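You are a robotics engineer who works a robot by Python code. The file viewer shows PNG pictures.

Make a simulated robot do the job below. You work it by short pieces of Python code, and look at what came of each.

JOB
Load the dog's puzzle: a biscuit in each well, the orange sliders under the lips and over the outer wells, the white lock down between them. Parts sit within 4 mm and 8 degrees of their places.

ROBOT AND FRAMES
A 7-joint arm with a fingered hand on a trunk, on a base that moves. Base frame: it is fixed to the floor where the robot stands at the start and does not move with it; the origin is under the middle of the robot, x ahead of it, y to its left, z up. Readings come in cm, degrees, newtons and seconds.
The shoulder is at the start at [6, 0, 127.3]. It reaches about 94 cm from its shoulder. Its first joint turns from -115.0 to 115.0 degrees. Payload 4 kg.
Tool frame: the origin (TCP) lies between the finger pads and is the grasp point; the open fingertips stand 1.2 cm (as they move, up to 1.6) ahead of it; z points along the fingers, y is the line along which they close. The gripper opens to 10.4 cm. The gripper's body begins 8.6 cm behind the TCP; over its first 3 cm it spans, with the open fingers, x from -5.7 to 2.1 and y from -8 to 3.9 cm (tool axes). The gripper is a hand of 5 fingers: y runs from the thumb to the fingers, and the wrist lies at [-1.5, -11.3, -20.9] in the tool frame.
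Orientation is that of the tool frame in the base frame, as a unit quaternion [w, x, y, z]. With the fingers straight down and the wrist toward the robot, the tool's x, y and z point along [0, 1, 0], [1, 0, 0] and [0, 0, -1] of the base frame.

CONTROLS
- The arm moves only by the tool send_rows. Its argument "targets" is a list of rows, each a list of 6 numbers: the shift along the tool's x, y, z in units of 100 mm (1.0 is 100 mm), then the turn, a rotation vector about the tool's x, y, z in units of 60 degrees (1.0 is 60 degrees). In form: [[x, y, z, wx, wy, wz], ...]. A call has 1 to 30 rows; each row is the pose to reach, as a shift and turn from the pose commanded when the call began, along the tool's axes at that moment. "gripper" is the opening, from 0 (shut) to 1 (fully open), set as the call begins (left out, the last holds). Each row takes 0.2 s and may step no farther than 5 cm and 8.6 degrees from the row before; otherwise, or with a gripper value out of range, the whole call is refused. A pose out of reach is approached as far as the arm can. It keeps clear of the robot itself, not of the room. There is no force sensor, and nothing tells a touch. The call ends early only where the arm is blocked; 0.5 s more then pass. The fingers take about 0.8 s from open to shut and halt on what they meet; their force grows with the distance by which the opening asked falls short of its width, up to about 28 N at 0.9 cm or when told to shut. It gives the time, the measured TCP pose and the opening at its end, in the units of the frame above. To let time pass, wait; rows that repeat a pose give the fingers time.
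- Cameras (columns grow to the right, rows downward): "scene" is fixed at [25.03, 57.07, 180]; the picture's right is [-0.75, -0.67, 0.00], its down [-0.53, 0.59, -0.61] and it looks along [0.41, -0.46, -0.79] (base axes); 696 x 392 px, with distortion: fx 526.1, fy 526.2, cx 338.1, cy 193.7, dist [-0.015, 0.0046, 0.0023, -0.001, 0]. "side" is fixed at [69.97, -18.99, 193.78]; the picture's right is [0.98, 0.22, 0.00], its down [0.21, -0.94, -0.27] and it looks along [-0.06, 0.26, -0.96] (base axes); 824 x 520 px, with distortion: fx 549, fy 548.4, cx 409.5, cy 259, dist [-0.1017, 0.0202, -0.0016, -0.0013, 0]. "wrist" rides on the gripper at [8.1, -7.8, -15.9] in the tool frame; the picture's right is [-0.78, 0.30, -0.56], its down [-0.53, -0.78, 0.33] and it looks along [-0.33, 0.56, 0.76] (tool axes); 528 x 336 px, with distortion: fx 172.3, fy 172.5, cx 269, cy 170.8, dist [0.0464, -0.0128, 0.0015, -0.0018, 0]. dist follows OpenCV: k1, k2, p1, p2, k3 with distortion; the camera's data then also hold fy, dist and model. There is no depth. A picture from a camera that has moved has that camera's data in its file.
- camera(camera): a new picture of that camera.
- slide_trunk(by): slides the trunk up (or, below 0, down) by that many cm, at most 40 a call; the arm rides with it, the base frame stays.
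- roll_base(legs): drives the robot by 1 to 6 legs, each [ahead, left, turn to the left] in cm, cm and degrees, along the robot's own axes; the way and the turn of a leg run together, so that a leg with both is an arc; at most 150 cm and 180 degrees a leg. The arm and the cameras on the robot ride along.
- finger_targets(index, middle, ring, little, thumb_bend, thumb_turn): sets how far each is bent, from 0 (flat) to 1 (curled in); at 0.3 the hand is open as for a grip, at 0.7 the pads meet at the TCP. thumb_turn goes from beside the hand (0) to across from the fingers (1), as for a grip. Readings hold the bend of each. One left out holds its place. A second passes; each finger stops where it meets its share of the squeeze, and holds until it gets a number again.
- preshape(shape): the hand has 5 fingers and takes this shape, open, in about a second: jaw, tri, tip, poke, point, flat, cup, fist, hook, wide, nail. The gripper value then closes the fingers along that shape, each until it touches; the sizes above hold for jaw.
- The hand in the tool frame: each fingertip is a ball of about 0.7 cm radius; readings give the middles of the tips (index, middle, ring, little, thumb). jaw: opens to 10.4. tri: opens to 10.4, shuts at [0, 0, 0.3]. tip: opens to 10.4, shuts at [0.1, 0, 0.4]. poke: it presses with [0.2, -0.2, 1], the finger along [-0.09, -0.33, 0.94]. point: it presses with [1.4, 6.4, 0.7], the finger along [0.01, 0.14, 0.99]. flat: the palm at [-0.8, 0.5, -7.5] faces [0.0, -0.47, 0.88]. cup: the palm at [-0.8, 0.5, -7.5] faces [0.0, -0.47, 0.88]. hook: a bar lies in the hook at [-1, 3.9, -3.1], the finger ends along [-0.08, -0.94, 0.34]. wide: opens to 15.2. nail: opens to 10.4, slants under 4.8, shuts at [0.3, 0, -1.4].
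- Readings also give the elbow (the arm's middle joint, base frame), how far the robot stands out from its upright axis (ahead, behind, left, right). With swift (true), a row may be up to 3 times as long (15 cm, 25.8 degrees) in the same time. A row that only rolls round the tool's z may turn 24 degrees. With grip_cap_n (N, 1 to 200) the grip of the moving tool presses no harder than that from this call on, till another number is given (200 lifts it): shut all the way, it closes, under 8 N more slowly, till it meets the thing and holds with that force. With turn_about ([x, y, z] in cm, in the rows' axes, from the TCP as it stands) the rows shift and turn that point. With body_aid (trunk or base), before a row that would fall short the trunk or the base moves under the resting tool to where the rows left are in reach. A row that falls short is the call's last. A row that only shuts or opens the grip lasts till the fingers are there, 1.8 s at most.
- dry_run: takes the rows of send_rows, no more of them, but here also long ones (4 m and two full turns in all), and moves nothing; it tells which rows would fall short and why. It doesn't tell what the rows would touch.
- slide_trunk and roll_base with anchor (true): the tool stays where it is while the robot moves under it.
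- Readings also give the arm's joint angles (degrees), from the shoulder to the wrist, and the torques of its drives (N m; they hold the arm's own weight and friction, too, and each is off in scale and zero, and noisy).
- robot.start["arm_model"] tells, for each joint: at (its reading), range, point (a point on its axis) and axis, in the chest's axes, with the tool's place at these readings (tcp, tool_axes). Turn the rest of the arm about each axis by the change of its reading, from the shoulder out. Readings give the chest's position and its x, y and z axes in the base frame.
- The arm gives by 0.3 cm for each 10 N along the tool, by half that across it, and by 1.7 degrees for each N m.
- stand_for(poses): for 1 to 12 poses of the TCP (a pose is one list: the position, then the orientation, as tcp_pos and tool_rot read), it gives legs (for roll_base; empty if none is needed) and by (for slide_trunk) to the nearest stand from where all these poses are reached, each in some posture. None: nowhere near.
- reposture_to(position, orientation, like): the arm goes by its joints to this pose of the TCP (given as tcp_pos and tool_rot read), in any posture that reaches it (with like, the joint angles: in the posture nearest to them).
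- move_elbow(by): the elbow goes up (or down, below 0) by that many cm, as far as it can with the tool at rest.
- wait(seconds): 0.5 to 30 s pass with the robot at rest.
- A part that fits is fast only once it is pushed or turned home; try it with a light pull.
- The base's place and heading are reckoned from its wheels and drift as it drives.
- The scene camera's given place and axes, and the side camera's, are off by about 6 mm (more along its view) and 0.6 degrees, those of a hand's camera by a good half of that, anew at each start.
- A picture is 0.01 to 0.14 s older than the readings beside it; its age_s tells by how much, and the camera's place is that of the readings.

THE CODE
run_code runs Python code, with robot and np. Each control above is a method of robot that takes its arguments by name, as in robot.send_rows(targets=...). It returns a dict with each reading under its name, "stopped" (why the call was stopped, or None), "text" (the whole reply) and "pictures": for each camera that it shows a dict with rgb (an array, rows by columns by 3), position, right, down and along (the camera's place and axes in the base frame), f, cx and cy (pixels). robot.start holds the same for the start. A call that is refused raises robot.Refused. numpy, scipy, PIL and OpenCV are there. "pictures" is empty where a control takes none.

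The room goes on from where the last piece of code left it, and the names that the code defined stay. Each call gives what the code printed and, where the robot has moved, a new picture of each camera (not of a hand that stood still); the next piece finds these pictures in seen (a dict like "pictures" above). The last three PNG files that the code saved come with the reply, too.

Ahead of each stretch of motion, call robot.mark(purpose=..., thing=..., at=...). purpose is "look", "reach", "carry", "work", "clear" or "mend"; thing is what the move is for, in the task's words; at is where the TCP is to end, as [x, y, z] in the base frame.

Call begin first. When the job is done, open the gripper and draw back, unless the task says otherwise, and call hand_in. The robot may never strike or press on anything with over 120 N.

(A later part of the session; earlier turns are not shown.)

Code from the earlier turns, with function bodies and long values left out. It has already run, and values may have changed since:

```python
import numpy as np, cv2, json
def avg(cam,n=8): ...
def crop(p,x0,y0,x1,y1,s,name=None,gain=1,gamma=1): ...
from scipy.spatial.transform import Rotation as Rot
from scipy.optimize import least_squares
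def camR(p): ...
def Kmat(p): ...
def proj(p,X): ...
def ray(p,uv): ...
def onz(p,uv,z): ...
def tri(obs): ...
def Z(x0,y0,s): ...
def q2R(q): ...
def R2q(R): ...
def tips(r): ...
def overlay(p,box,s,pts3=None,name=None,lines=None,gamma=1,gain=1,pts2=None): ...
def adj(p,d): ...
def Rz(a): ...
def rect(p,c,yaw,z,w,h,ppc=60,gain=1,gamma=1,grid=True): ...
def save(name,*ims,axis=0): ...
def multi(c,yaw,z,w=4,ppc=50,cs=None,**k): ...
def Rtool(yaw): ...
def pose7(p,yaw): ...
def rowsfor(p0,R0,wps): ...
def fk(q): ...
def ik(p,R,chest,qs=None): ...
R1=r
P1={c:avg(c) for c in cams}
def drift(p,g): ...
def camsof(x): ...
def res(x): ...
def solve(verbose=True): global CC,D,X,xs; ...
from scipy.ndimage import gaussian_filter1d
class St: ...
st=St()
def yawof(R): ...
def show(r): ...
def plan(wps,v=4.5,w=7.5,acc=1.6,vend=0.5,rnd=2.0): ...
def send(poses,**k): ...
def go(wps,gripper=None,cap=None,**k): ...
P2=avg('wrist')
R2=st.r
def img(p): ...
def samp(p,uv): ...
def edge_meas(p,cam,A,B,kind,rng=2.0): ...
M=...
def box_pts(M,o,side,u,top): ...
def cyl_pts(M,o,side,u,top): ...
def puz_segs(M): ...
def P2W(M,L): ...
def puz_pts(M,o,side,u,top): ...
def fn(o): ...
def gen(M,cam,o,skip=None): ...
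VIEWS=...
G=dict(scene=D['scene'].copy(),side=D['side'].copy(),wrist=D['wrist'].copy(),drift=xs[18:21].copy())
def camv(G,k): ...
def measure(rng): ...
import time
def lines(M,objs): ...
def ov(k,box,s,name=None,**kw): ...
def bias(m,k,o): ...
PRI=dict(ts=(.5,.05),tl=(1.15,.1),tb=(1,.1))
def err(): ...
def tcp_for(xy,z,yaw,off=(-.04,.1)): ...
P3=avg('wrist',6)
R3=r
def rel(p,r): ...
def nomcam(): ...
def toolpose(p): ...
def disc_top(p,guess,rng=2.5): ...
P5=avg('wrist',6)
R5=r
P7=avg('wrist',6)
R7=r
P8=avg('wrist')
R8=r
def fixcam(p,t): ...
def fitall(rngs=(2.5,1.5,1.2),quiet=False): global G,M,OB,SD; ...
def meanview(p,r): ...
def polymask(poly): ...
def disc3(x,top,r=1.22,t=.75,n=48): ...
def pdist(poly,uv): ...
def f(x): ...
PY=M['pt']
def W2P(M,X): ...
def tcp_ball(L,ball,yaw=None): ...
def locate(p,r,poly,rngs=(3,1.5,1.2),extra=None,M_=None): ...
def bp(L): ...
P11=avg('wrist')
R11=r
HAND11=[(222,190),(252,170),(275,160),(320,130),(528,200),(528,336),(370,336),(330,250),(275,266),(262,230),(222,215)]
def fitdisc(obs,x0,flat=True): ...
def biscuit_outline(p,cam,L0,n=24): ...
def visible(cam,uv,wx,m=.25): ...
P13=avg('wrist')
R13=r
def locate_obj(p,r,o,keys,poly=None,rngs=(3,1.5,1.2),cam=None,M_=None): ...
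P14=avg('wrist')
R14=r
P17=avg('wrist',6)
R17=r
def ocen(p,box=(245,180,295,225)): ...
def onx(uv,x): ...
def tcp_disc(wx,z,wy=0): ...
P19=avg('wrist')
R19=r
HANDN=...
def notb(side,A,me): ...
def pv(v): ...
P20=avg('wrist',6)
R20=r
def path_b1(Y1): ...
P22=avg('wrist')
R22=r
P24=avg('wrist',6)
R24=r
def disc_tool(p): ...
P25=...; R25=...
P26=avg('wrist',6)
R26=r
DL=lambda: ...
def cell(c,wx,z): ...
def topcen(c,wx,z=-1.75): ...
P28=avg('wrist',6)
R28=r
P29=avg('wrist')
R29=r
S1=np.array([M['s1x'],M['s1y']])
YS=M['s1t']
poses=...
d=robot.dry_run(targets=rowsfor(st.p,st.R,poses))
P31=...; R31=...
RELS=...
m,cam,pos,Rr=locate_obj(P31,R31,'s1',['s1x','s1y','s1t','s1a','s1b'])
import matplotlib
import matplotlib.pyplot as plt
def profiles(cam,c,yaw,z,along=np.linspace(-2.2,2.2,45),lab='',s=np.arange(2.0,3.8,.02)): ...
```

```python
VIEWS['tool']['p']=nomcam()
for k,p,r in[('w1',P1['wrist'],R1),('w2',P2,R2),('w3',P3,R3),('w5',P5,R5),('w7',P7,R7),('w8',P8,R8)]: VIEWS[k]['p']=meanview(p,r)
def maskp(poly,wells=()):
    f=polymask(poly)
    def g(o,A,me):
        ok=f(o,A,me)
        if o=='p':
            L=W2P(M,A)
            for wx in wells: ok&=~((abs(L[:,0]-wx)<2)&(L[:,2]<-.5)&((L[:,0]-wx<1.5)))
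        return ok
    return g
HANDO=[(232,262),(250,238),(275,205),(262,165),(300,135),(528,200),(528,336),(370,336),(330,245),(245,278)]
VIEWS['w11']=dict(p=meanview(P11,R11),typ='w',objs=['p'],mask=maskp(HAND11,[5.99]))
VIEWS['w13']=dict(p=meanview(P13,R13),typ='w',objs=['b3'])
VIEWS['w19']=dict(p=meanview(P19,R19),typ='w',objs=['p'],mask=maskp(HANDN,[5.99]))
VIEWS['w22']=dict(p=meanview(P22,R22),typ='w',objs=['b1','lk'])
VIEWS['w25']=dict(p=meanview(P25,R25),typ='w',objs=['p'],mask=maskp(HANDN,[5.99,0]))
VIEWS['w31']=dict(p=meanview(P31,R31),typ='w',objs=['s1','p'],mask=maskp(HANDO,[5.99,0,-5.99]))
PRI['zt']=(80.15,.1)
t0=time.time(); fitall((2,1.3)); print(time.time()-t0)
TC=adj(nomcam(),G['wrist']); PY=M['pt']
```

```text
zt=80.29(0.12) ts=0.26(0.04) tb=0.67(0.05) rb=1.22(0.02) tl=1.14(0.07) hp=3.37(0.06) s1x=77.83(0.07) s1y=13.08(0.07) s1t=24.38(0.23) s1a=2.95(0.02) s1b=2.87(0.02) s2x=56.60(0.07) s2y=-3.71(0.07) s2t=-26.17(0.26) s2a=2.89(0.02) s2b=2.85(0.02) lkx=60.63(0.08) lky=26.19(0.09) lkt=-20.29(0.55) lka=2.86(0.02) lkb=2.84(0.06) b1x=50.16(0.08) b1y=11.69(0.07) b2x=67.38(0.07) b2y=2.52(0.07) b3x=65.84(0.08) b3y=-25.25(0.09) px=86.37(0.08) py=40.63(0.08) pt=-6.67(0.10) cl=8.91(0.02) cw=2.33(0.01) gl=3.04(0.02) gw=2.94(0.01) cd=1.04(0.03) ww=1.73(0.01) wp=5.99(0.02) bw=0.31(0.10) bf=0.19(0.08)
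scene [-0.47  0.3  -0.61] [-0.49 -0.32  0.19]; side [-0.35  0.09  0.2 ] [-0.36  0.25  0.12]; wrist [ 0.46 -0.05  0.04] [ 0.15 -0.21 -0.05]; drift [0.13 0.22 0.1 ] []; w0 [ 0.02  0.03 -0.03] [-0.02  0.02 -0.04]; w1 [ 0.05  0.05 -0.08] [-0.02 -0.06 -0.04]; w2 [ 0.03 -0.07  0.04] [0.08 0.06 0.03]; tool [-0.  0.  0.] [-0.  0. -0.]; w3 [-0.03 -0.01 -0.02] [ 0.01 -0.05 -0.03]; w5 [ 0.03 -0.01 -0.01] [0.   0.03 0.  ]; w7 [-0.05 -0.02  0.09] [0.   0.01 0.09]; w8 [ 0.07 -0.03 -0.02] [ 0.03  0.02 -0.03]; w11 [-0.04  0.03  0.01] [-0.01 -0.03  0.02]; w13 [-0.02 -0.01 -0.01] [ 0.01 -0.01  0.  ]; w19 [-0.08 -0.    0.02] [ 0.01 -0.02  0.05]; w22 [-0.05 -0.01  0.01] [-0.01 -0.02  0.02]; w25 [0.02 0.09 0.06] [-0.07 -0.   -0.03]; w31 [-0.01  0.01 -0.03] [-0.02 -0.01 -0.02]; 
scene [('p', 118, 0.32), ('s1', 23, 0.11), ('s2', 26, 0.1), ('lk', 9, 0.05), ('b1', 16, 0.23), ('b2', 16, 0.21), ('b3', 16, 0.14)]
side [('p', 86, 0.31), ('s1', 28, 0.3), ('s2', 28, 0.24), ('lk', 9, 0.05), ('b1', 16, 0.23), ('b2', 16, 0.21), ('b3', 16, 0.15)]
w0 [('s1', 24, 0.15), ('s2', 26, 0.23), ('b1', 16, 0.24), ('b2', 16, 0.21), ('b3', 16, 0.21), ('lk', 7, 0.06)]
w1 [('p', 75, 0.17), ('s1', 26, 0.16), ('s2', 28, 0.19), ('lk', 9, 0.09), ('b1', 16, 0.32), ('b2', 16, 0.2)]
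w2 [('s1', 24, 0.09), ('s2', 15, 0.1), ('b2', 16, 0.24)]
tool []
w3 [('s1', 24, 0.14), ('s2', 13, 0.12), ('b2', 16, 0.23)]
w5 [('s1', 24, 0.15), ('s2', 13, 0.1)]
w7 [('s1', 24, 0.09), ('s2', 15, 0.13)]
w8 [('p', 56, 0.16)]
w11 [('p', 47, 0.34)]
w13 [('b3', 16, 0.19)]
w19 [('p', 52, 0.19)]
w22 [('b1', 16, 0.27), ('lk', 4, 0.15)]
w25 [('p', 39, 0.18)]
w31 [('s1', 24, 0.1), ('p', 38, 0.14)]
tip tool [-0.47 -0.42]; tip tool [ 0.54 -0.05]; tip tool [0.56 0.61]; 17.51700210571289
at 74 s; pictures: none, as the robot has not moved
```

```python
m,cam,pos,Rr=locate_obj(P31,R31,'s1',['s1x','s1y','s1t'])
YS=m['s1t']
want=np.array([m['s1x'],m['s1y'],82.25])-Rtool(YS)@[-.03,.1,0]
t=st.p+(want-pos); print(t)
r=go([(t+[0,0,2],YS),(t,YS)],gripper=.32,v=1.0,vend=.25,rnd=.6)
P32=avg('wrist'); R32=r
HANDT=[(243,226),(258,214),(272,216),(256,196),(252,186),(275,160),(320,130),(528,200),(528,336),(370,336),(330,245),(275,262),(246,250)]
m,cam,pos,Rr=locate_obj(P32,R32,'s1',['s1x','s1y','s1t'],poly=HANDT)
print('knob in tool',Rr.T@(np.array([m['s1x'],m['s1y'],81.9])-pos),'yaw',m['s1t']-yawof(Rr))
overlay(cam,(205,155,305,255),10,tips(r),'a.png',lines=lines(m,['s1']),pts2=cam['_me']);
```

```text
s1 {'s1x': np.float64(77.86), 's1y': np.float64(13.09), 's1t': np.float64(24.32)} n 28 rms 0.11 tcp [77.79 13.13 85.88] cmd [77.86 13.01 85.8 ]
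[77.83 12.96 82.17]
t 76.0 stopped None tcp [77.55, 13.04, 82.28] yaw 24.40 tilt [-0.1   0.06] err [-0.28  0.08  0.11] gap 3.28 bend [0.58, 0.58, 0.96, 0.97, 0.57, 1.0]
 tips [[0.83, 2.21, 0.35], [-0.87, 2.28, 0.37], [-2.56, -0.71, -5.6], [-3.68, -0.82, -6.22], [-0.01, -2.37, 0.33]] 
 q [44.0, 80.5, 30.9, 93.4, -21.2, -9.0, -45.7] tau [1.18, -17.13, 4.23, -0.04, -0.2, -0.39, -0.18] chest [22.54, 20.08, 127.35] elbow [53.42, -3.76, 133.16]
s1 {'s1x': np.float64(78.15), 's1y': np.float64(13.18), 's1t': np.float64(23.93)} n 10 rms 0.12 tcp [77.59 13.09 82.25] cmd [77.83 12.96 82.17]
knob in tool [-0.15  0.55  0.35] yaw -0.4776185724219175
at 76 s; pictures: scene, wrist, side, a.png
```

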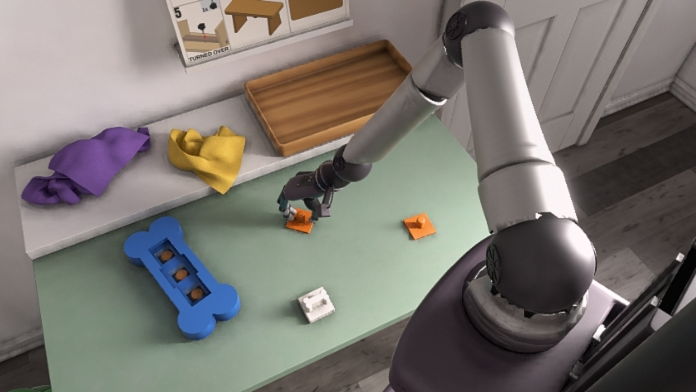

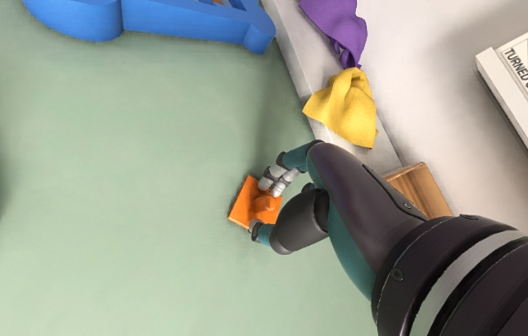

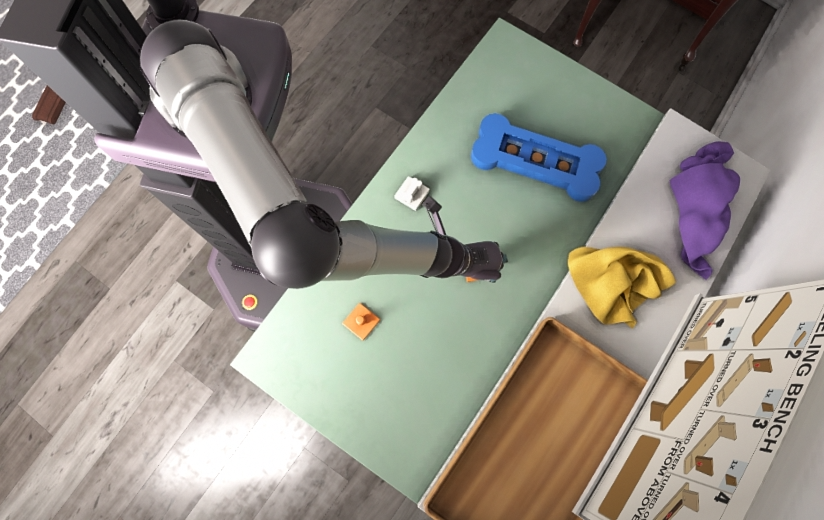

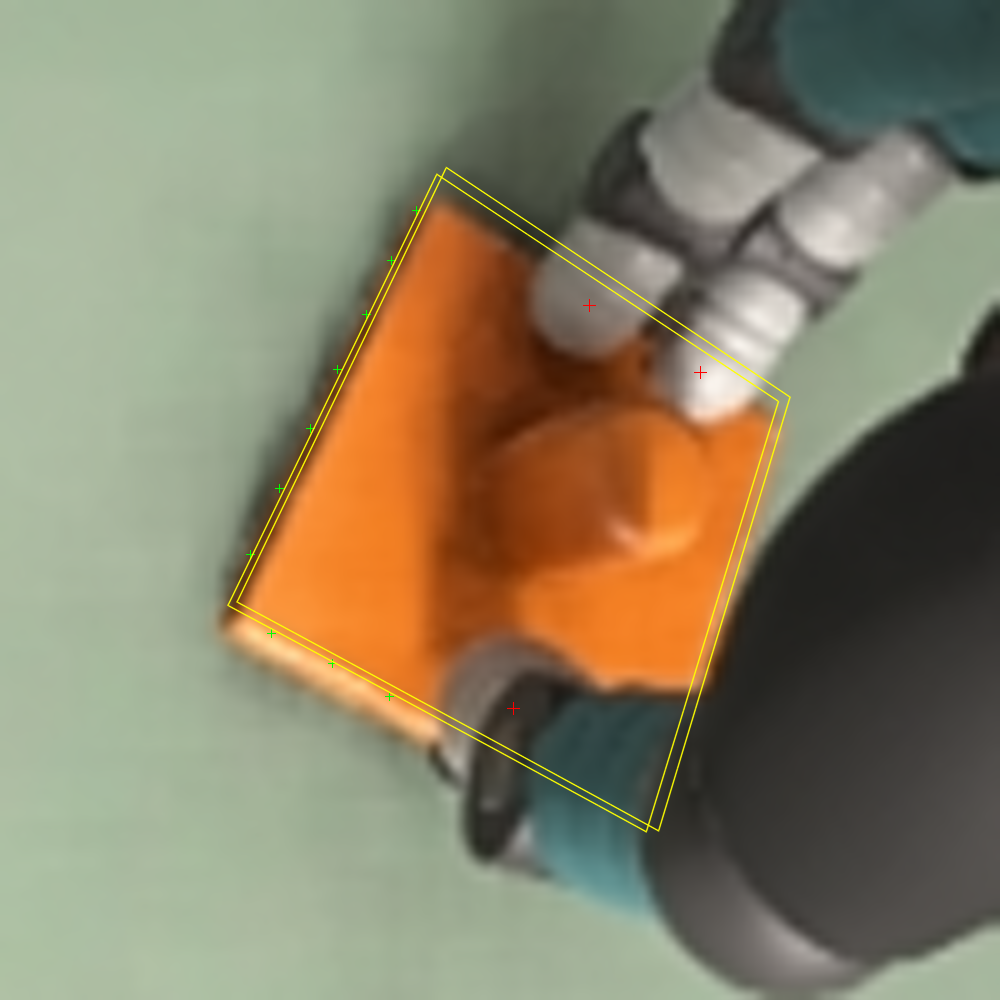

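```python
SA=2.82
def plate_pts(x,side,u,dz,a=None):
    """x: centre of the plate's top (3), yaw, tilt about its x, tilt about its y; frame with z up"""
    a=SA if a is None else a
    X_=np.choose(side,[1+0*u,-u,-1+0*u,u])*a; Y_=np.choose(side,[u,1+0*u,-u,-1+0*u])*a
    R=Rz(x[3])@Rot.from_rotvec(np.radians([x[4],x[5],0])).as_matrix()
    return np.c_[X_,Y_,dz+0*u]@R.T+x[:3]
def fall_meas(p,cam,A,B,Cn,rng,wts=(1,0,0),minstep=25):
    a=proj(cam,A); t=proj(cam,B)-a; t/=np.linalg.norm(t,axis=1,keepdims=True); n=np.c_[t[:,1],-t[:,0]]
    n*=np.sign(((a-proj(cam,Cn))*n).sum(1))[:,None]
    s=np.arange(-rng-2,rng+2.01,.1); tt=np.array([-1,-.5,0,.5,1])
    c=samp(p,a[:,None,None]+s[None,:,None,None]*n[:,None,None]+tt[None,None,:,None]*t[:,None,None]).mean(2)@np.array(wts,float)
    out=np.zeros(len(a)); ok=np.zeros(len(a),bool)
    for i in range(len(a)):
        g=-gaussian_filter1d(c[i],2,order=1,mode='nearest')*10; j=20+np.argmax(g[20:-20])
        if j<=20 or j>=len(s)-21 or g[j]<minstep/2: continue
        lo=hi=j
        while lo>0 and .4*g[j]<g[lo-1]<=g[lo]+1e-6: lo-=1
        while hi<len(s)-1 and .4*g[j]<g[hi+1]<=g[hi]+1e-6: hi+=1
        w=g[lo:hi+1]-.4*g[j]; out[i]=(s[lo:hi+1]*w).sum()/w.sum(); ok[i]=True
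    return a+out[:,None]*n,n,ok
# hand frame with z up: h = (tool y, tool x, -tool z)
Hm=np.array([[0,1,0],[1,0,0],[0,0,-1.]])
def hcam(p):
    T=adj(nomcam(),G['wrist']); q=dict(p); q['position']=Hm@T['position']
    for k in('right','down','along'): q[k]=Hm@T[k]
    return q
def fit_plate(obs,x0,sd,rngs=(3.5,1.5,1.2),a=None,verbose=True):
    """obs: (picture, camera, [(side,u0,u1,dz)], weights)"""
    x=np.array(x0,float); x0=x.copy()
    for rng in rngs:
        E=[]
        for p,cam,segs,wts in obs:
            side=np.concatenate([np.full(max(2,int((u1-u0)*6)+1),s) for s,u0,u1,dz in segs]); u=np.concatenate([np.linspace(u0,u1,max(2,int((u1-u0)*6)+1)) for s,u0,u1,dz in segs]); dz=np.concatenate([np.full(max(2,int((u1-u0)*6)+1),dz) for s,u0,u1,dz in segs])
            me,n,ok=fall_meas(p,cam,plate_pts(x,side,u,dz,a),plate_pts(x,side,u+.02,dz,a),x[:3],rng,wts)
            E.append((cam,side[ok],u[ok],dz[ok],me[ok],n[ok])); cam['_me']=me[ok]
        f=lambda y: np.r_[np.concatenate([((proj(c,plate_pts(y,s,u,dz,a))-me)*n).sum(1)/.3 for c,s,u,dz,me,n in E]),(y-x0)/sd]
        so=least_squares(f,x,loss='soft_l1'); x=so.x
    if verbose:
        print('plate',x,'sd',np.sqrt(np.diag(np.linalg.inv(so.jac.T@so.jac))))
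        for c,s,u,dz,me,n in E:
            e=((proj(c,plate_pts(x,s,u,dz,a))-me)*n).sum(1); print('   ',[(int(k),int((s==k).sum()),round(float(e[s==k].mean()),2),round(float(e[s==k].std()),2)) for k in np.unique(s)])
    return x
def plines(x,th=.5,a=None): return [plate_pts(x,np.full(9,k),np.linspace(-1,1,9),d,a) for k in range(4) for d in(0,-th)]
SEG=[(0,.5,.9,-.03),(1,-.9,.9,-.05),(2,-.9,-.2,-.45),(3,.55,.9,-.03)]
c32=hcam(P32); xs32=fit_plate([(P32,c32,SEG,(1,0,0))],[.35,-.1,-1.72,0,0,0],[1,1,.08,5,.2,.2])
c31=hcam(P31); xs31=fit_plate([(P31,c31,[(0,-.9,.9,-.03),(1,-.9,.9,-.05),(2,-.9,.6,-.45),(3,-.7,.9,-.03)],(1,0,0))],[0,0,-5.35,0,0,0],[1,1,.08,5,.2,.2])
overlay(c32,(205,155,305,255),10,None,'a.png',lines=plines(xs32),pts2=c32['_me']);
```

```text
plate [ 0.17 -0.13 -1.55 -0.28 -0.04 -0.03] sd [0.03 0.03 0.07 0.37 0.2  0.2 ]
    [(0, 3, -0.06, 0.15), (1, 11, -0.03, 0.07), (2, 5, -0.02, 0.05), (3, 3, -0.13, 0.06)]
plate [ 0.04 -0.11 -5.24 -0.23 -0.03 -0.01] sd [0.02 0.02 0.05 0.26 0.19 0.19]
    [(0, 11, -0.01, 0.12), (1, 11, -0.04, 0.07), (2, 10, -0.01, 0.06), (3, 10, -0.05, 0.1)]
at 76 s; pictures: a.png
```

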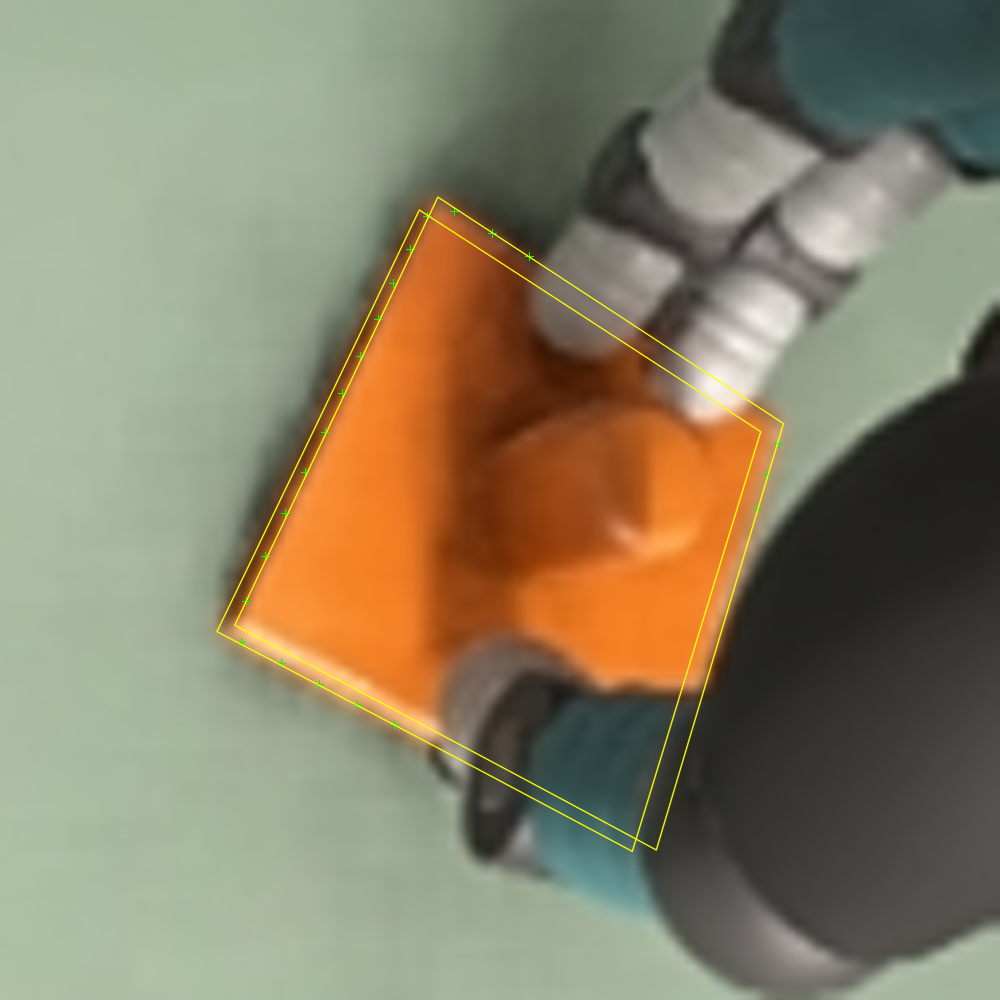

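```python
SA=2.845
r=send([(st.p,st.R)],gripper=0.0,grip_cap_n=7)
P33=avg('wrist',6); R33=r
c=hcam(P33); xs33=fit_plate([(P33,c,SEG,(1,0,0))],[.2,-.1,-1.72,0,0,0],[1,1,.08,5,1,1])
a=overlay(c,(215,160,295,250),8,None,lines=plines(xs33),pts2=c['_me'])
robot.mark(purpose='carry',thing='first orange slider to the gap in the lips',at=[float(v) for v in P2W(M,[0,0,1.2])])
p=st.p.copy()
r=send([(p+[0,0,h],st.R) for h in(.5,1.3,2.2)])
P34=avg('wrist'); R34=r
c=hcam(P34); xs34=fit_plate([(P34,c,SEG,(1,0,0))],xs33,[1,1,.15,5,3,3])
save('a.png',a,overlay(c,(215,160,295,250),8,None,lines=plines(xs34),pts2=c['_me']),axis=1)
crop(avg('scene'),270,180,335,240,14,'b.png',gamma=.8);
```

```text
t 77.7 stopped None tcp [77.55, 13.04, 82.32] yaw 24.40 tilt [-0.1   0.06] err [-0.28  0.08  0.15] gap 0.83 bend [0.67, 0.66, 0.97, 0.98, 0.66, 1.0]
 tips [[0.9, 1.04, 0.37], [-0.9, 1.1, 0.49], [-2.44, -0.7, -5.87], [-3.63, -0.81, -6.51], [0.12, -1.51, 0.34]] 
 q [44.0, 80.4, 30.9, 93.4, -21.2, -9.0, -45.7] tau [0.28, -17.3, 4.2, 0.11, -0.16, -0.5, -0.09] chest [22.53, 20.08, 127.35] elbow [53.51, -3.59, 133.26]
plate [-0.07 -0.16 -1.65 -0.87 -1.36 -0.38] sd [0.04 0.03 0.09 0.43 0.9  0.91]
    [(0, 3, -0.05, 0.18), (1, 11, -0.03, 0.1), (2, 5, -0.01, 0.1), (3, 2, -0.35, 0.35)]
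t 79.0 stopped None tcp [77.65, 13.12, 84.25] yaw 24.40 tilt [-0.1   0.06] err [-0.18  0.16 -0.12] gap 0.84 bend [0.68, 0.66, 1.0, 1.0, 0.66, 1.0]
 tips [[0.9, 1.04, 0.37], [-0.78, 1.03, 0.37], [-2.46, -0.51, -6.57], [-3.58, -0.57, -6.99], [0.12, -1.51, 0.34]] 
 q [44.2, 77.1, 31.2, 95.7, -20.3, -8.2, -44.9] tau [0.52, -17.64, 3.9, -0.24, -0.2, -0.41, -0.11] chest [22.55, 20.08, 127.35] elbow [52.83, -3.31, 135.09]
plate [-0.08 -0.13 -1.62 -2.34 -0.95 -0.18] sd [0.06 0.04 0.13 0.59 1.23 1.65]
    [(0, 3, -0.14, 0.43), (1, 11, -0.0, 0.17), (2, 5, -0.01, 0.18), (3, 2, -0.06, 0.37)]
at 79 s; pictures: scene, wrist, side, a.png, b.png
```

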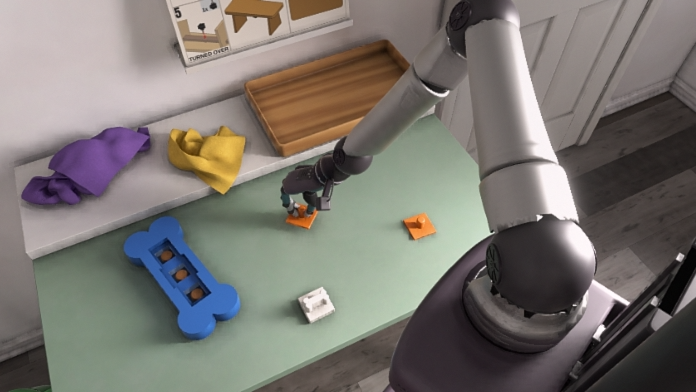

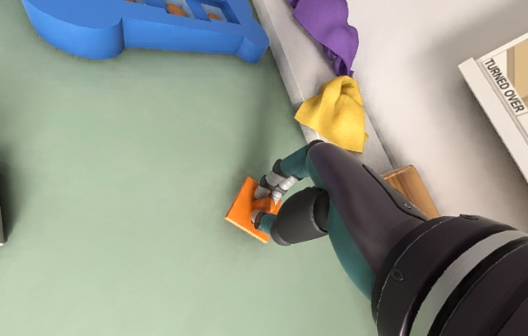

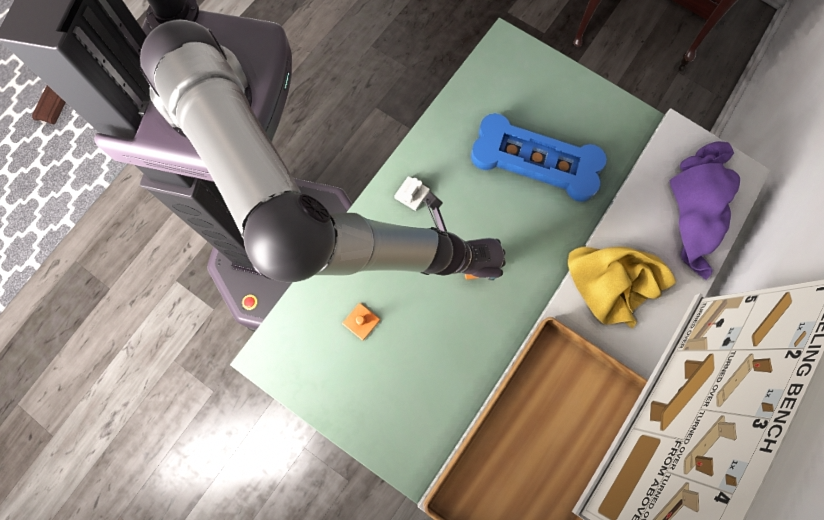

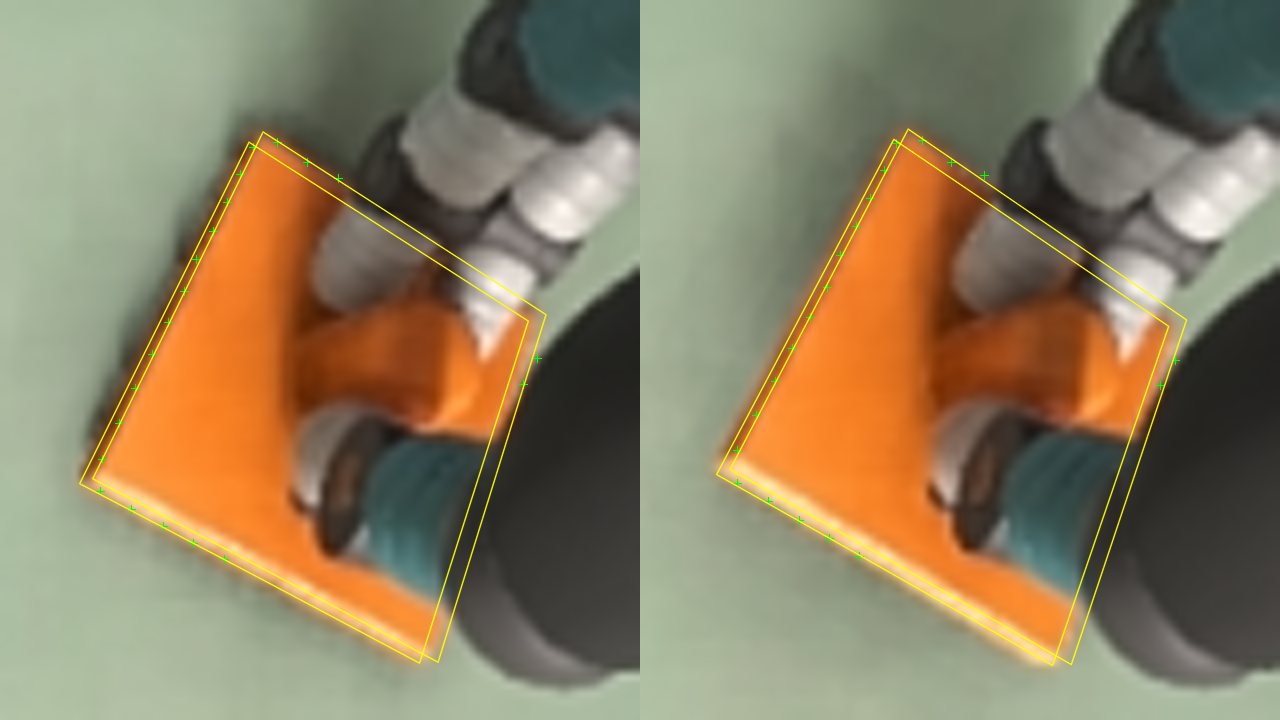

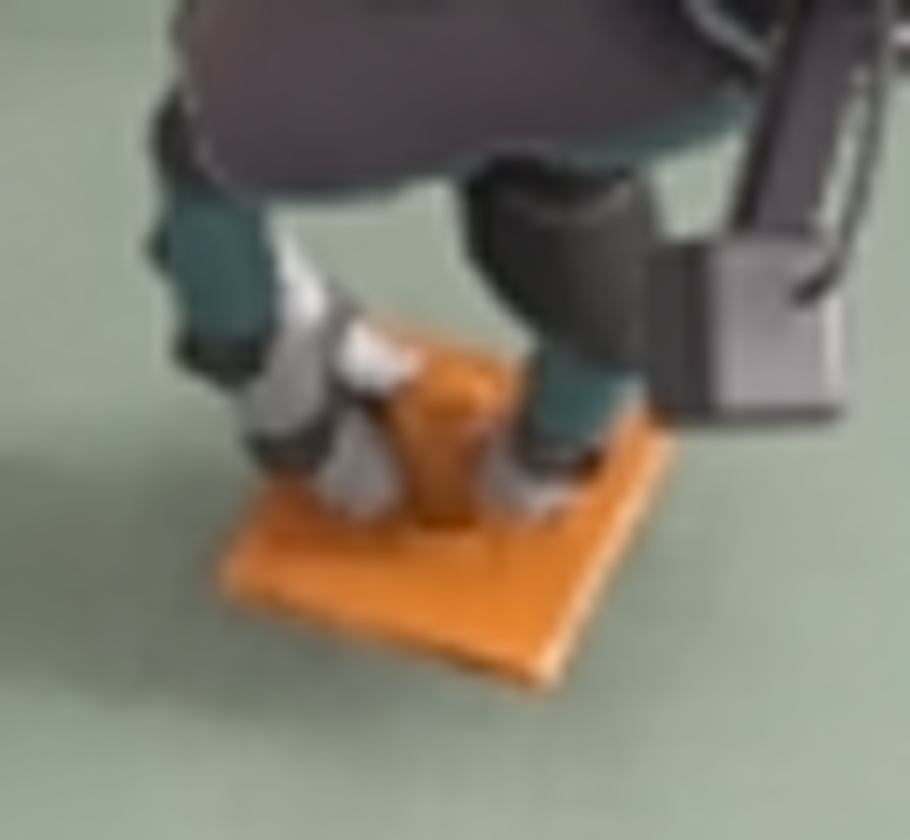

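```python
SEGC=[(0,.68,.92,-.03),(1,-.9,.9,-.05),(2,-.9,.85,-.45),(3,.72,.92,-.03)]
c=hcam(P34); xs34=fit_plate([(P34,c,SEGC,(1,0,0))],[-.08,-.13,-1.68,-2,0,0],[1,1,.08,5,3,3])
def place_pose(xh,L,level=False):
    """tool pose that puts the plate's top centre at puzzle point L, square to the channel"""
    Rp=Rz(xh[3])@(Rot.from_rotvec(np.radians([xh[4],xh[5],0])).as_matrix() if level else np.eye(3))
    Rh=Rz(M['pt'])@Rp.T
    return P2W(M,L)-Rh@np.array(xh[:3]),Rh@Hm
h,Rh=place_pose(xs34,[0,0,1.15]); print(h,yawof(Rh))
h=h+[.12,-.12,0]
poses=plan([(st.p+[.6,2,4],st.R),(h+[-.8,-3,2.2],Rh),(h,Rh)],v=3.8,acc=1.2,vend=.3)
d=robot.dry_run(targets=rowsfor(st.p,st.R,poses)); print(len(poses),d['text'])
if d['text'].startswith('every row'):
    r=send(poses)
    P35=avg('wrist',12); R35=r; Ps=avg('scene'); Pd=avg('side')
    crop(P35,190,120,320,330,6,'a.png',gamma=.8)
    save('b.png',np.array(crop(Ps,150,240,215,305,10,gamma=.8)),np.array(crop(Pd,505,122,570,187,10,gamma=.8)),axis=1)
```

```text
plate [-0.14 -0.1  -1.59 -3.16  0.75  1.53] sd [0.04 0.04 0.13 0.42 1.28 1.24]
    [(0, 2, -0.06, 0.01), (1, 11, -0.05, 0.24), (2, 11, -0.01, 0.1), (3, 1, -0.6, 0.0)]
[86.52 40.72 86.4 ] -3.517478543309996
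12 every row is in reach
fingertips at the last pose, as now bent (base frame): [[87.6, 41.6, 86.1], [87.6, 39.9, 86.1], [85.9, 38.3, 93.0], [85.8, 37.1, 93.5], [85.0, 40.9, 86.2]]
t 82.1 stopped None tcp [86.65, 40.89, 86.51] yaw -3.49 tilt [0. 0.] err [0.01 0.29 0.11] gap 0.84 bend [0.68, 0.67, 1.0, 1.0, 0.66, 1.0]
 tips [[0.73, 1.03, 0.41], [-0.78, 1.03, 0.37], [-2.52, -0.45, -6.68], [-3.58, -0.57, -6.99], [0.07, -1.53, 0.36]] 
 q [-33.1, 73.7, -15.2, 78.1, 71.5, -6.6, -36.7] tau [0.83, -20.78, -3.08, -2.7, -0.12, -0.55, -0.11] chest [22.61, 20.27, 127.4] elbow [56.32, 38.6, 137.65]
at 82 s; pictures: scene, wrist, side, a.png, b.png
```

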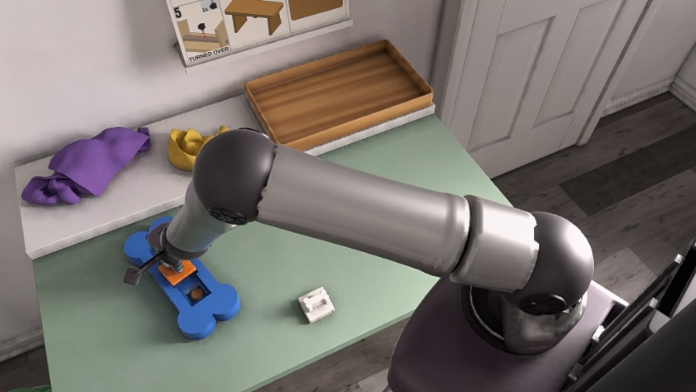

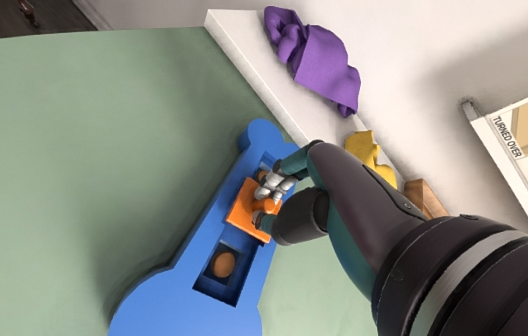

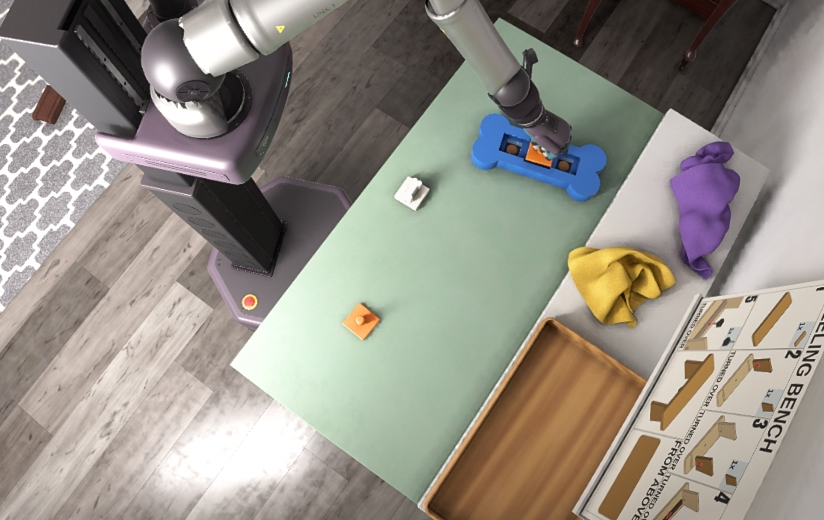

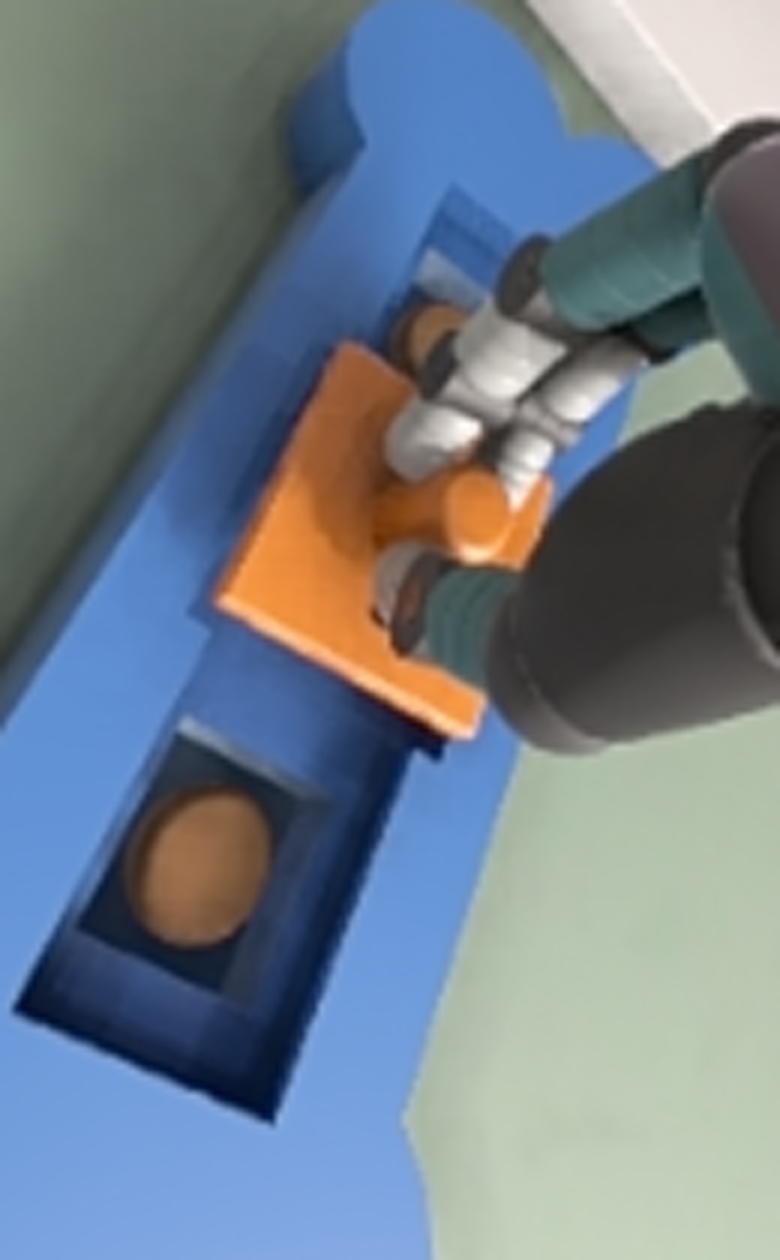

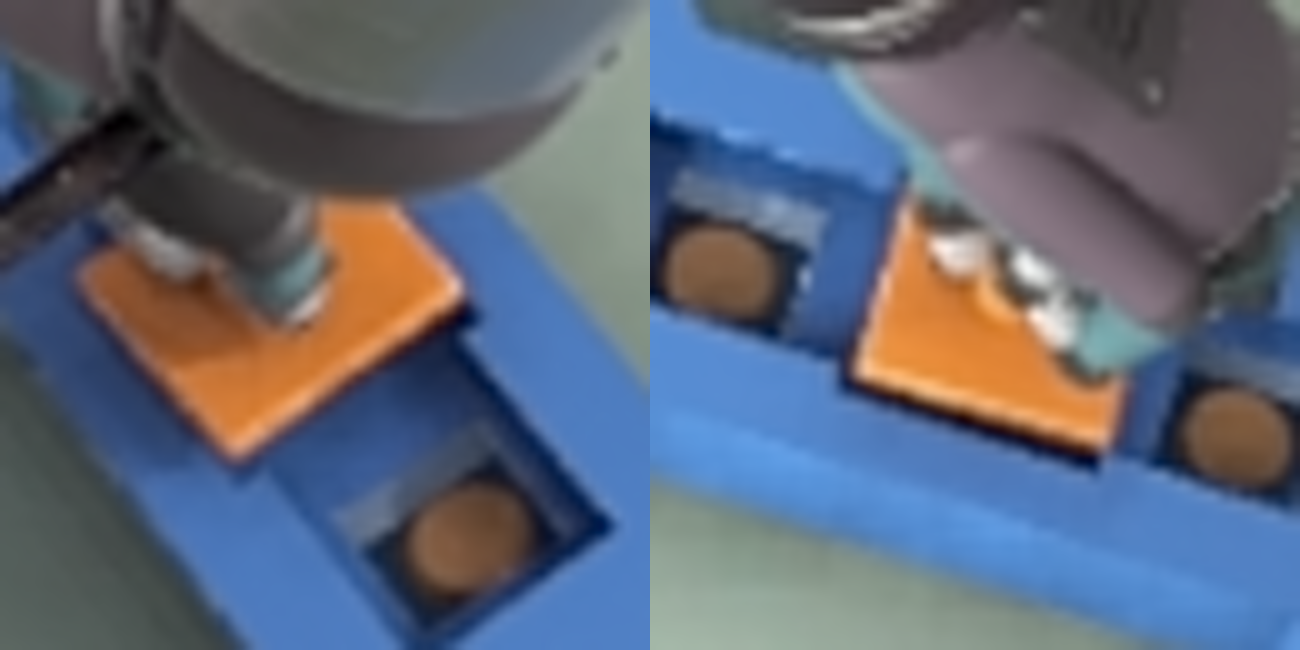

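```python
def pcam(c):
    q=dict(c); R=Rz(M['pt']); q['position']=W2P(M,c['position'])
    for k in('right','down','along'): q[k]=np.array(c[k])@R
    return q
def locate2(p,base,segs,sd,rngs=(3,1.5,1.2)):
    """camera against chosen puzzle edges: segs = [(index,u0,u1)]"""
    d=np.zeros(6); sg=puz_segs(M)
    side=[];u=[]
    for k,u0,u1 in segs:
        n=max(1,int(np.linalg.norm(sg[k,1]-sg[k,0])*(u1-u0)/2*2.2)); uu=np.linspace(u0,u1,n) if n>1 else [(u0+u1)/2]; side+=[k]*len(uu); u+=list(uu)
    side=np.array(side);u=np.array(u); A=puz_pts(M,'p',side,u,0); B=puz_pts(M,'p',side,u+.02,0)
    for rng in rngs:
        me,n,ok=edge_meas(p,adj(base,d),A,B,['g']*len(u),rng)
        f=lambda x: np.r_[((proj(adj(base,x),A[ok])-me[ok])*n[ok]).sum(1)/.3,x/sd]
        s=least_squares(f,d,loss='soft_l1',x_scale='jac'); d=s.x
    cam=adj(base,d); e=s.fun[:-6]*.3; cam['_pe']=me[ok]
    print('loc d',d[:3],np.degrees(d[3:]),[(int(k),int((side[ok]==k).sum()),round(float(e[side[ok]==k].mean()),2)) for k in np.unique(side[ok])])
    return cam
def tool_of(cam):
    T=adj(nomcam(),G['wrist']); R=camR(cam).T@camR(T); return cam['position']-R@T['position'],R
WS=[.1]*3+[np.radians(.12)]*3; FS=[.1,.1,.01]+[1e-5,1e-5,np.radians(.05)]
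# 0 far end,1 near end,2 far +y lip,3 near +y lip,4 far -y lip,5 near -y lip,6 gap +y,7 gap -y, 8-11 near well, 21 near +y notch, 23 near -y notch
segW=[(1,-.85,.85),(3,-.8,.9),(5,-.9,.85),(2,-.9,-.1),(10,-.8,.8),(9,-.8,.8),(8,-.8,.6),(23,-.3,.3),(21,-.3,.3),(6,.3,.9)]
cw=locate2(P35,adj(meanview(P35,R35),G['wrist']),segW,WS)
segS=[(1,-.85,.85),(3,-.8,.9),(5,-.9,.85),(10,-.8,.8)]
segD=[(1,-.85,.85),(5,-.9,.85),(4,-.85,.9),(7,-.9,.9),(0,-.85,.3)]
cs=locate2(Ps,fixcam(Ps,'scene'),segS,FS); cd=locate2(Pd,fixcam(Pd,'side'),segD,FS)
pos,Rr=tool_of(cw); print('tcp in puzzle',W2P(M,pos),'cmd',W2P(M,st.p),'yaw',yawof(Rr)-M['pt'])
pw,ps,pd_=pcam(cw),pcam(cs),pcam(cd)
SW=[(0,.55,.9,-.03),(1,-.9,.9,-.05),(2,-.9,.88,-.45),(3,.72,.9,-.03),(3,-.92,-.8,-.03)]
SS=[(1,-.85,.85,-.05),(2,-.85,.85,-.45),(3,-.85,-.1,-.03)]
SDs=[(3,-.85,.85,-.45),(2,-.6,.85,-.2),(0,-.85,-.5,-.03)]
x0=[0,.15,1.2,0,0,0]; sd6=np.array([1,1,.5,5,5,5])
xw=fit_plate([(P35,pw,SW,(1,0,0))],x0,sd6)
xf=fit_plate([(Ps,ps,SS,(1,0,0)),(Pd,pd_,SDs,(1,0,0))],x0,sd6,rngs=(2,1.2))
xa=fit_plate([(P35,pw,SW,(1,0,0)),(Ps,ps,SS,(1,0,0)),(Pd,pd_,SDs,(1,0,0))],xw,sd6,rngs=(2,1.2))
def plz(): return [s_[0]+np.outer(np.linspace(0,1,9),s_[1]-s_[0]) for s_ in puz_segs(M)]
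overlay(pw,(190,140,310,320),6,None,'a.png',lines=plines(xa)+plz(),pts2=np.r_[pw['_me'],cw['_pe']],gamma=.8)
save('b.png',overlay(ps,(150,245,215,310),10,None,lines=plines(xa)+plz(),pts2=ps['_me'],gamma=.8),overlay(pd_,(505,122,570,187),10,None,lines=plines(xa)+plz(),pts2=pd_['_me'],gamma=.8),axis=1)
```

```text
loc d [-0.04  0.06  0.08] [ 0.   -0.01 -0.  ] [(1, 8, 0.01), (2, 5, 0.01), (3, 10, 0.01), (5, 11, 0.04), (6, 2, -0.16), (8, 5, -0.22), (9, 6, 0.1), (10, 6, -0.02), (21, 1, -0.16), (23, 1, -0.14)]
loc d [-0.01  0.01 -0.  ] [-0. -0.  0.] [(1, 8, -0.06), (3, 10, -0.05), (5, 11, -0.04), (10, 4, 0.18)]
loc d [-0.01  0.   -0.  ] [ 0. -0.  0.] [(0, 5, -0.03), (1, 8, -0.02), (4, 11, 0.06), (5, 11, 0.03), (7, 12, -0.07)]
tcp in puzzle [0.23 0.22 2.74] cmd [0.27 0.   2.74] yaw 3.2720317775769865
plate [ 0.03  0.23  1.36  1.48 -0.71  0.87] sd [0.03 0.03 0.08 0.38 0.85 0.86]
    [(0, 3, 0.0, 0.18), (1, 8, 0.17, 0.64), (2, 11, 0.0, 0.07), (3, 4, -0.07, 0.21)]
plate [0.04 0.11 1.15 3.14 1.4  1.91] sd [0.02 0.02 0.05 0.5  1.33 1.16]
    [(1, 11, -0.12, 0.14), (2, 11, -0.01, 0.11), (3, 5, -0.24, 0.06)]
    [(0, 3, -0.16, 0.07), (2, 9, -0.07, 0.21), (3, 11, -0.01, 0.04)]
plate [ 0.09  0.11  1.16  2.24  0.28 -0.05] sd [0.01 0.01 0.04 0.37 0.89 0.64]
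    [(0, 3, -0.34, 0.16), (1, 9, -0.34, 0.67), (2, 11, 0.06, 0.18), (3, 4, -0.25, 0.24)]
    [(1, 11, -0.09, 0.25), (2, 11, -0.04, 0.1), (3, 5, -0.32, 0.03)]
    [(0, 3, 0.03, 0.05), (2, 9, -0.27, 0.13), (3, 11, -0.11, 0.04)]
at 82 s; pictures: a.png, b.png
```

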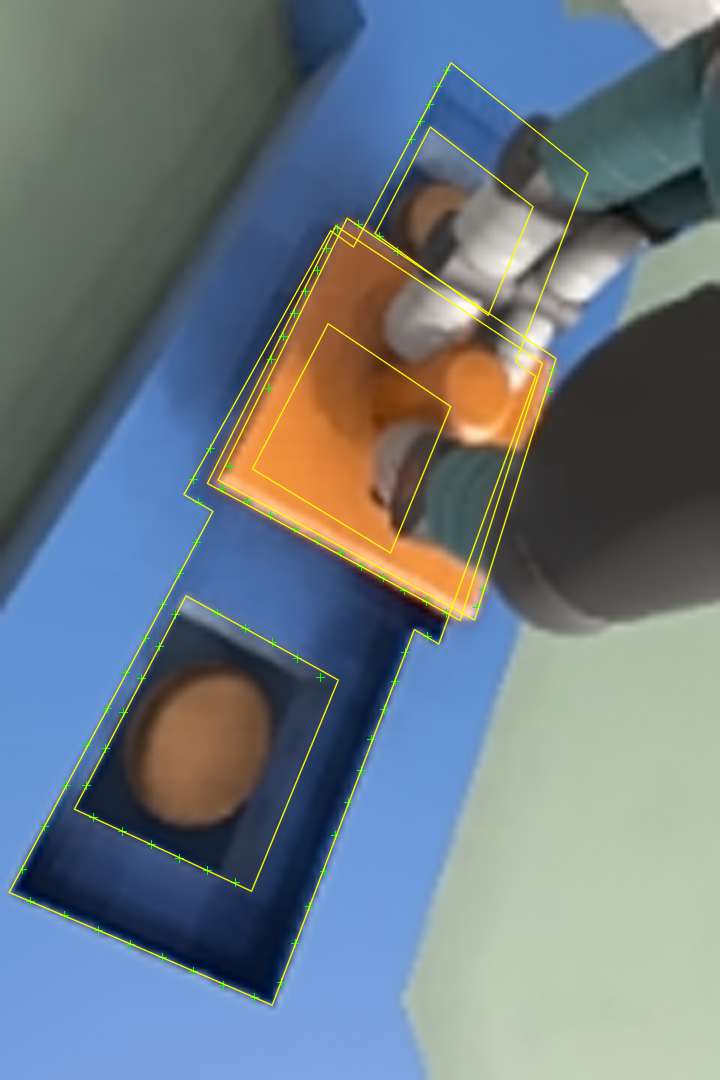

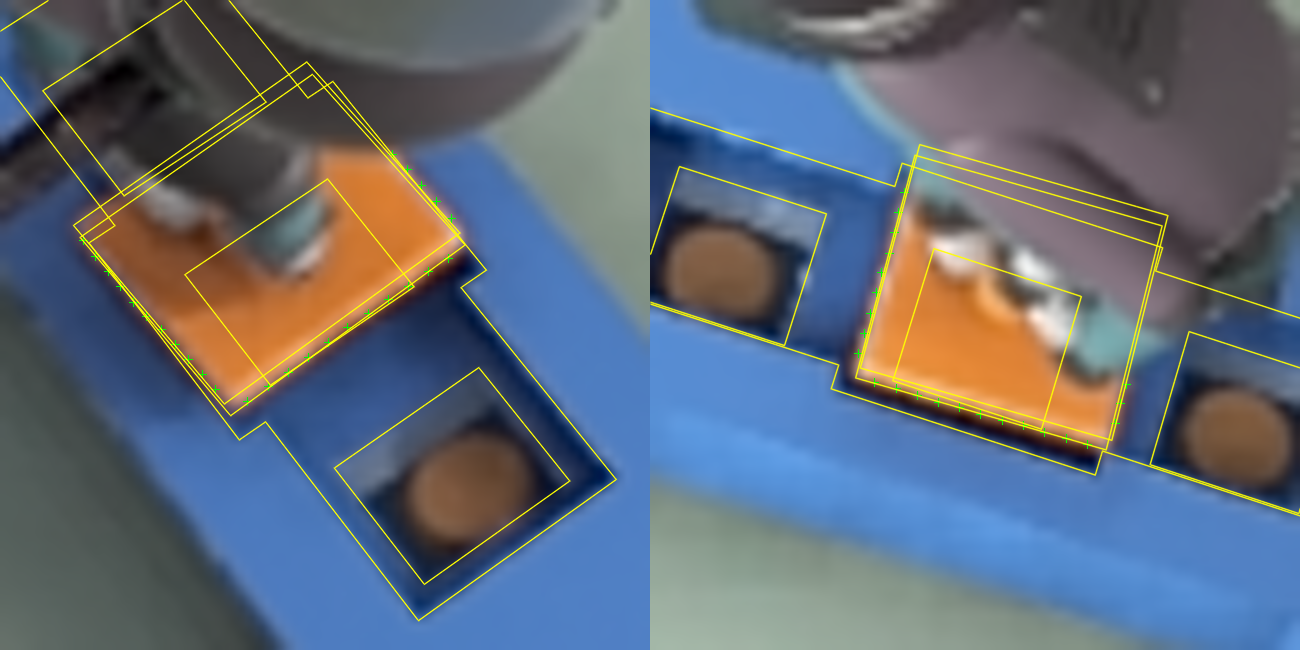

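```python
RB=(1,0,-1)
def fit3(P,pw,Ps,ps,Pd,pd_,x0,sd6=np.array([1,1,.5,5,3,3]),each=False):
    o1=[(P,pw,[(0,.6,.9,-.03),(2,-.9,.88,-.45),(3,.72,.9,-.03),(3,-.92,-.8,-.03)],(1,0,0)),(P,dict(pw),[(1,-.9,.9,-.3)],RB)]
    o2=[(Ps,ps,SS,(1,0,0))]; o3=[(Pd,pd_,SDs,(1,0,0))]
    if each:
        for o in(o1,o2,o3): fit_plate(o,x0,[1,1,.02,5,.1,.1],rngs=(2,1.2))
    return fit_plate(o1+o2+o3,x0,sd6,rngs=(2,1.2))
xa=fit3(P35,pw,Ps,ps,Pd,pd_,[.08,.11,1.16,2.2,0,0],each=True)
save('a.png',*[rect(c,P2W(M,[0,0,0]),PY,M['zt']+M['hp']+1.0,4,4,55,gamma=.8) for c in(cw,cs,cd)],axis=1)
```

```text
plate [ 0.1   0.09  1.16  1.92  0.01 -0.  ] sd [0.01 0.01 0.02 0.27 0.1  0.1 ]
    [(0, 2, -0.19, 0.12), (2, 11, -0.02, 0.12), (3, 4, -0.05, 0.19)]
    [(1, 11, -0.02, 0.26)]
plate [0.08 0.11 1.16 3.3  0.01 0.  ] sd [0.03 0.02 0.02 0.57 0.1  0.1 ]
    [(1, 11, -0.09, 0.14), (2, 11, -0.02, 0.22), (3, 5, -0.17, 0.03)]
plate [ 0.04  0.08  1.16  2.07 -0.   -0.  ] sd [0.02 0.02 0.02 0.62 0.1  0.1 ]
    [(0, 3, -0.19, 0.04), (2, 9, -0.06, 0.12), (3, 11, -0.0, 0.05)]
plate [ 0.08  0.1   1.18  2.21  0.77 -0.12] sd [0.01 0.01 0.03 0.27 0.63 0.58]
    [(0, 2, -0.15, 0.11), (2, 11, 0.09, 0.14), (3, 4, -0.17, 0.23)]
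    [(1, 11, -0.08, 0.21)]
    [(1, 11, -0.18, 0.25), (2, 11, -0.05, 0.07), (3, 5, -0.27, 0.03)]
    [(0, 3, -0.01, 0.05), (2, 9, -0.24, 0.13), (3, 11, -0.06, 0.04)]
at 82 s; pictures: a.png
```

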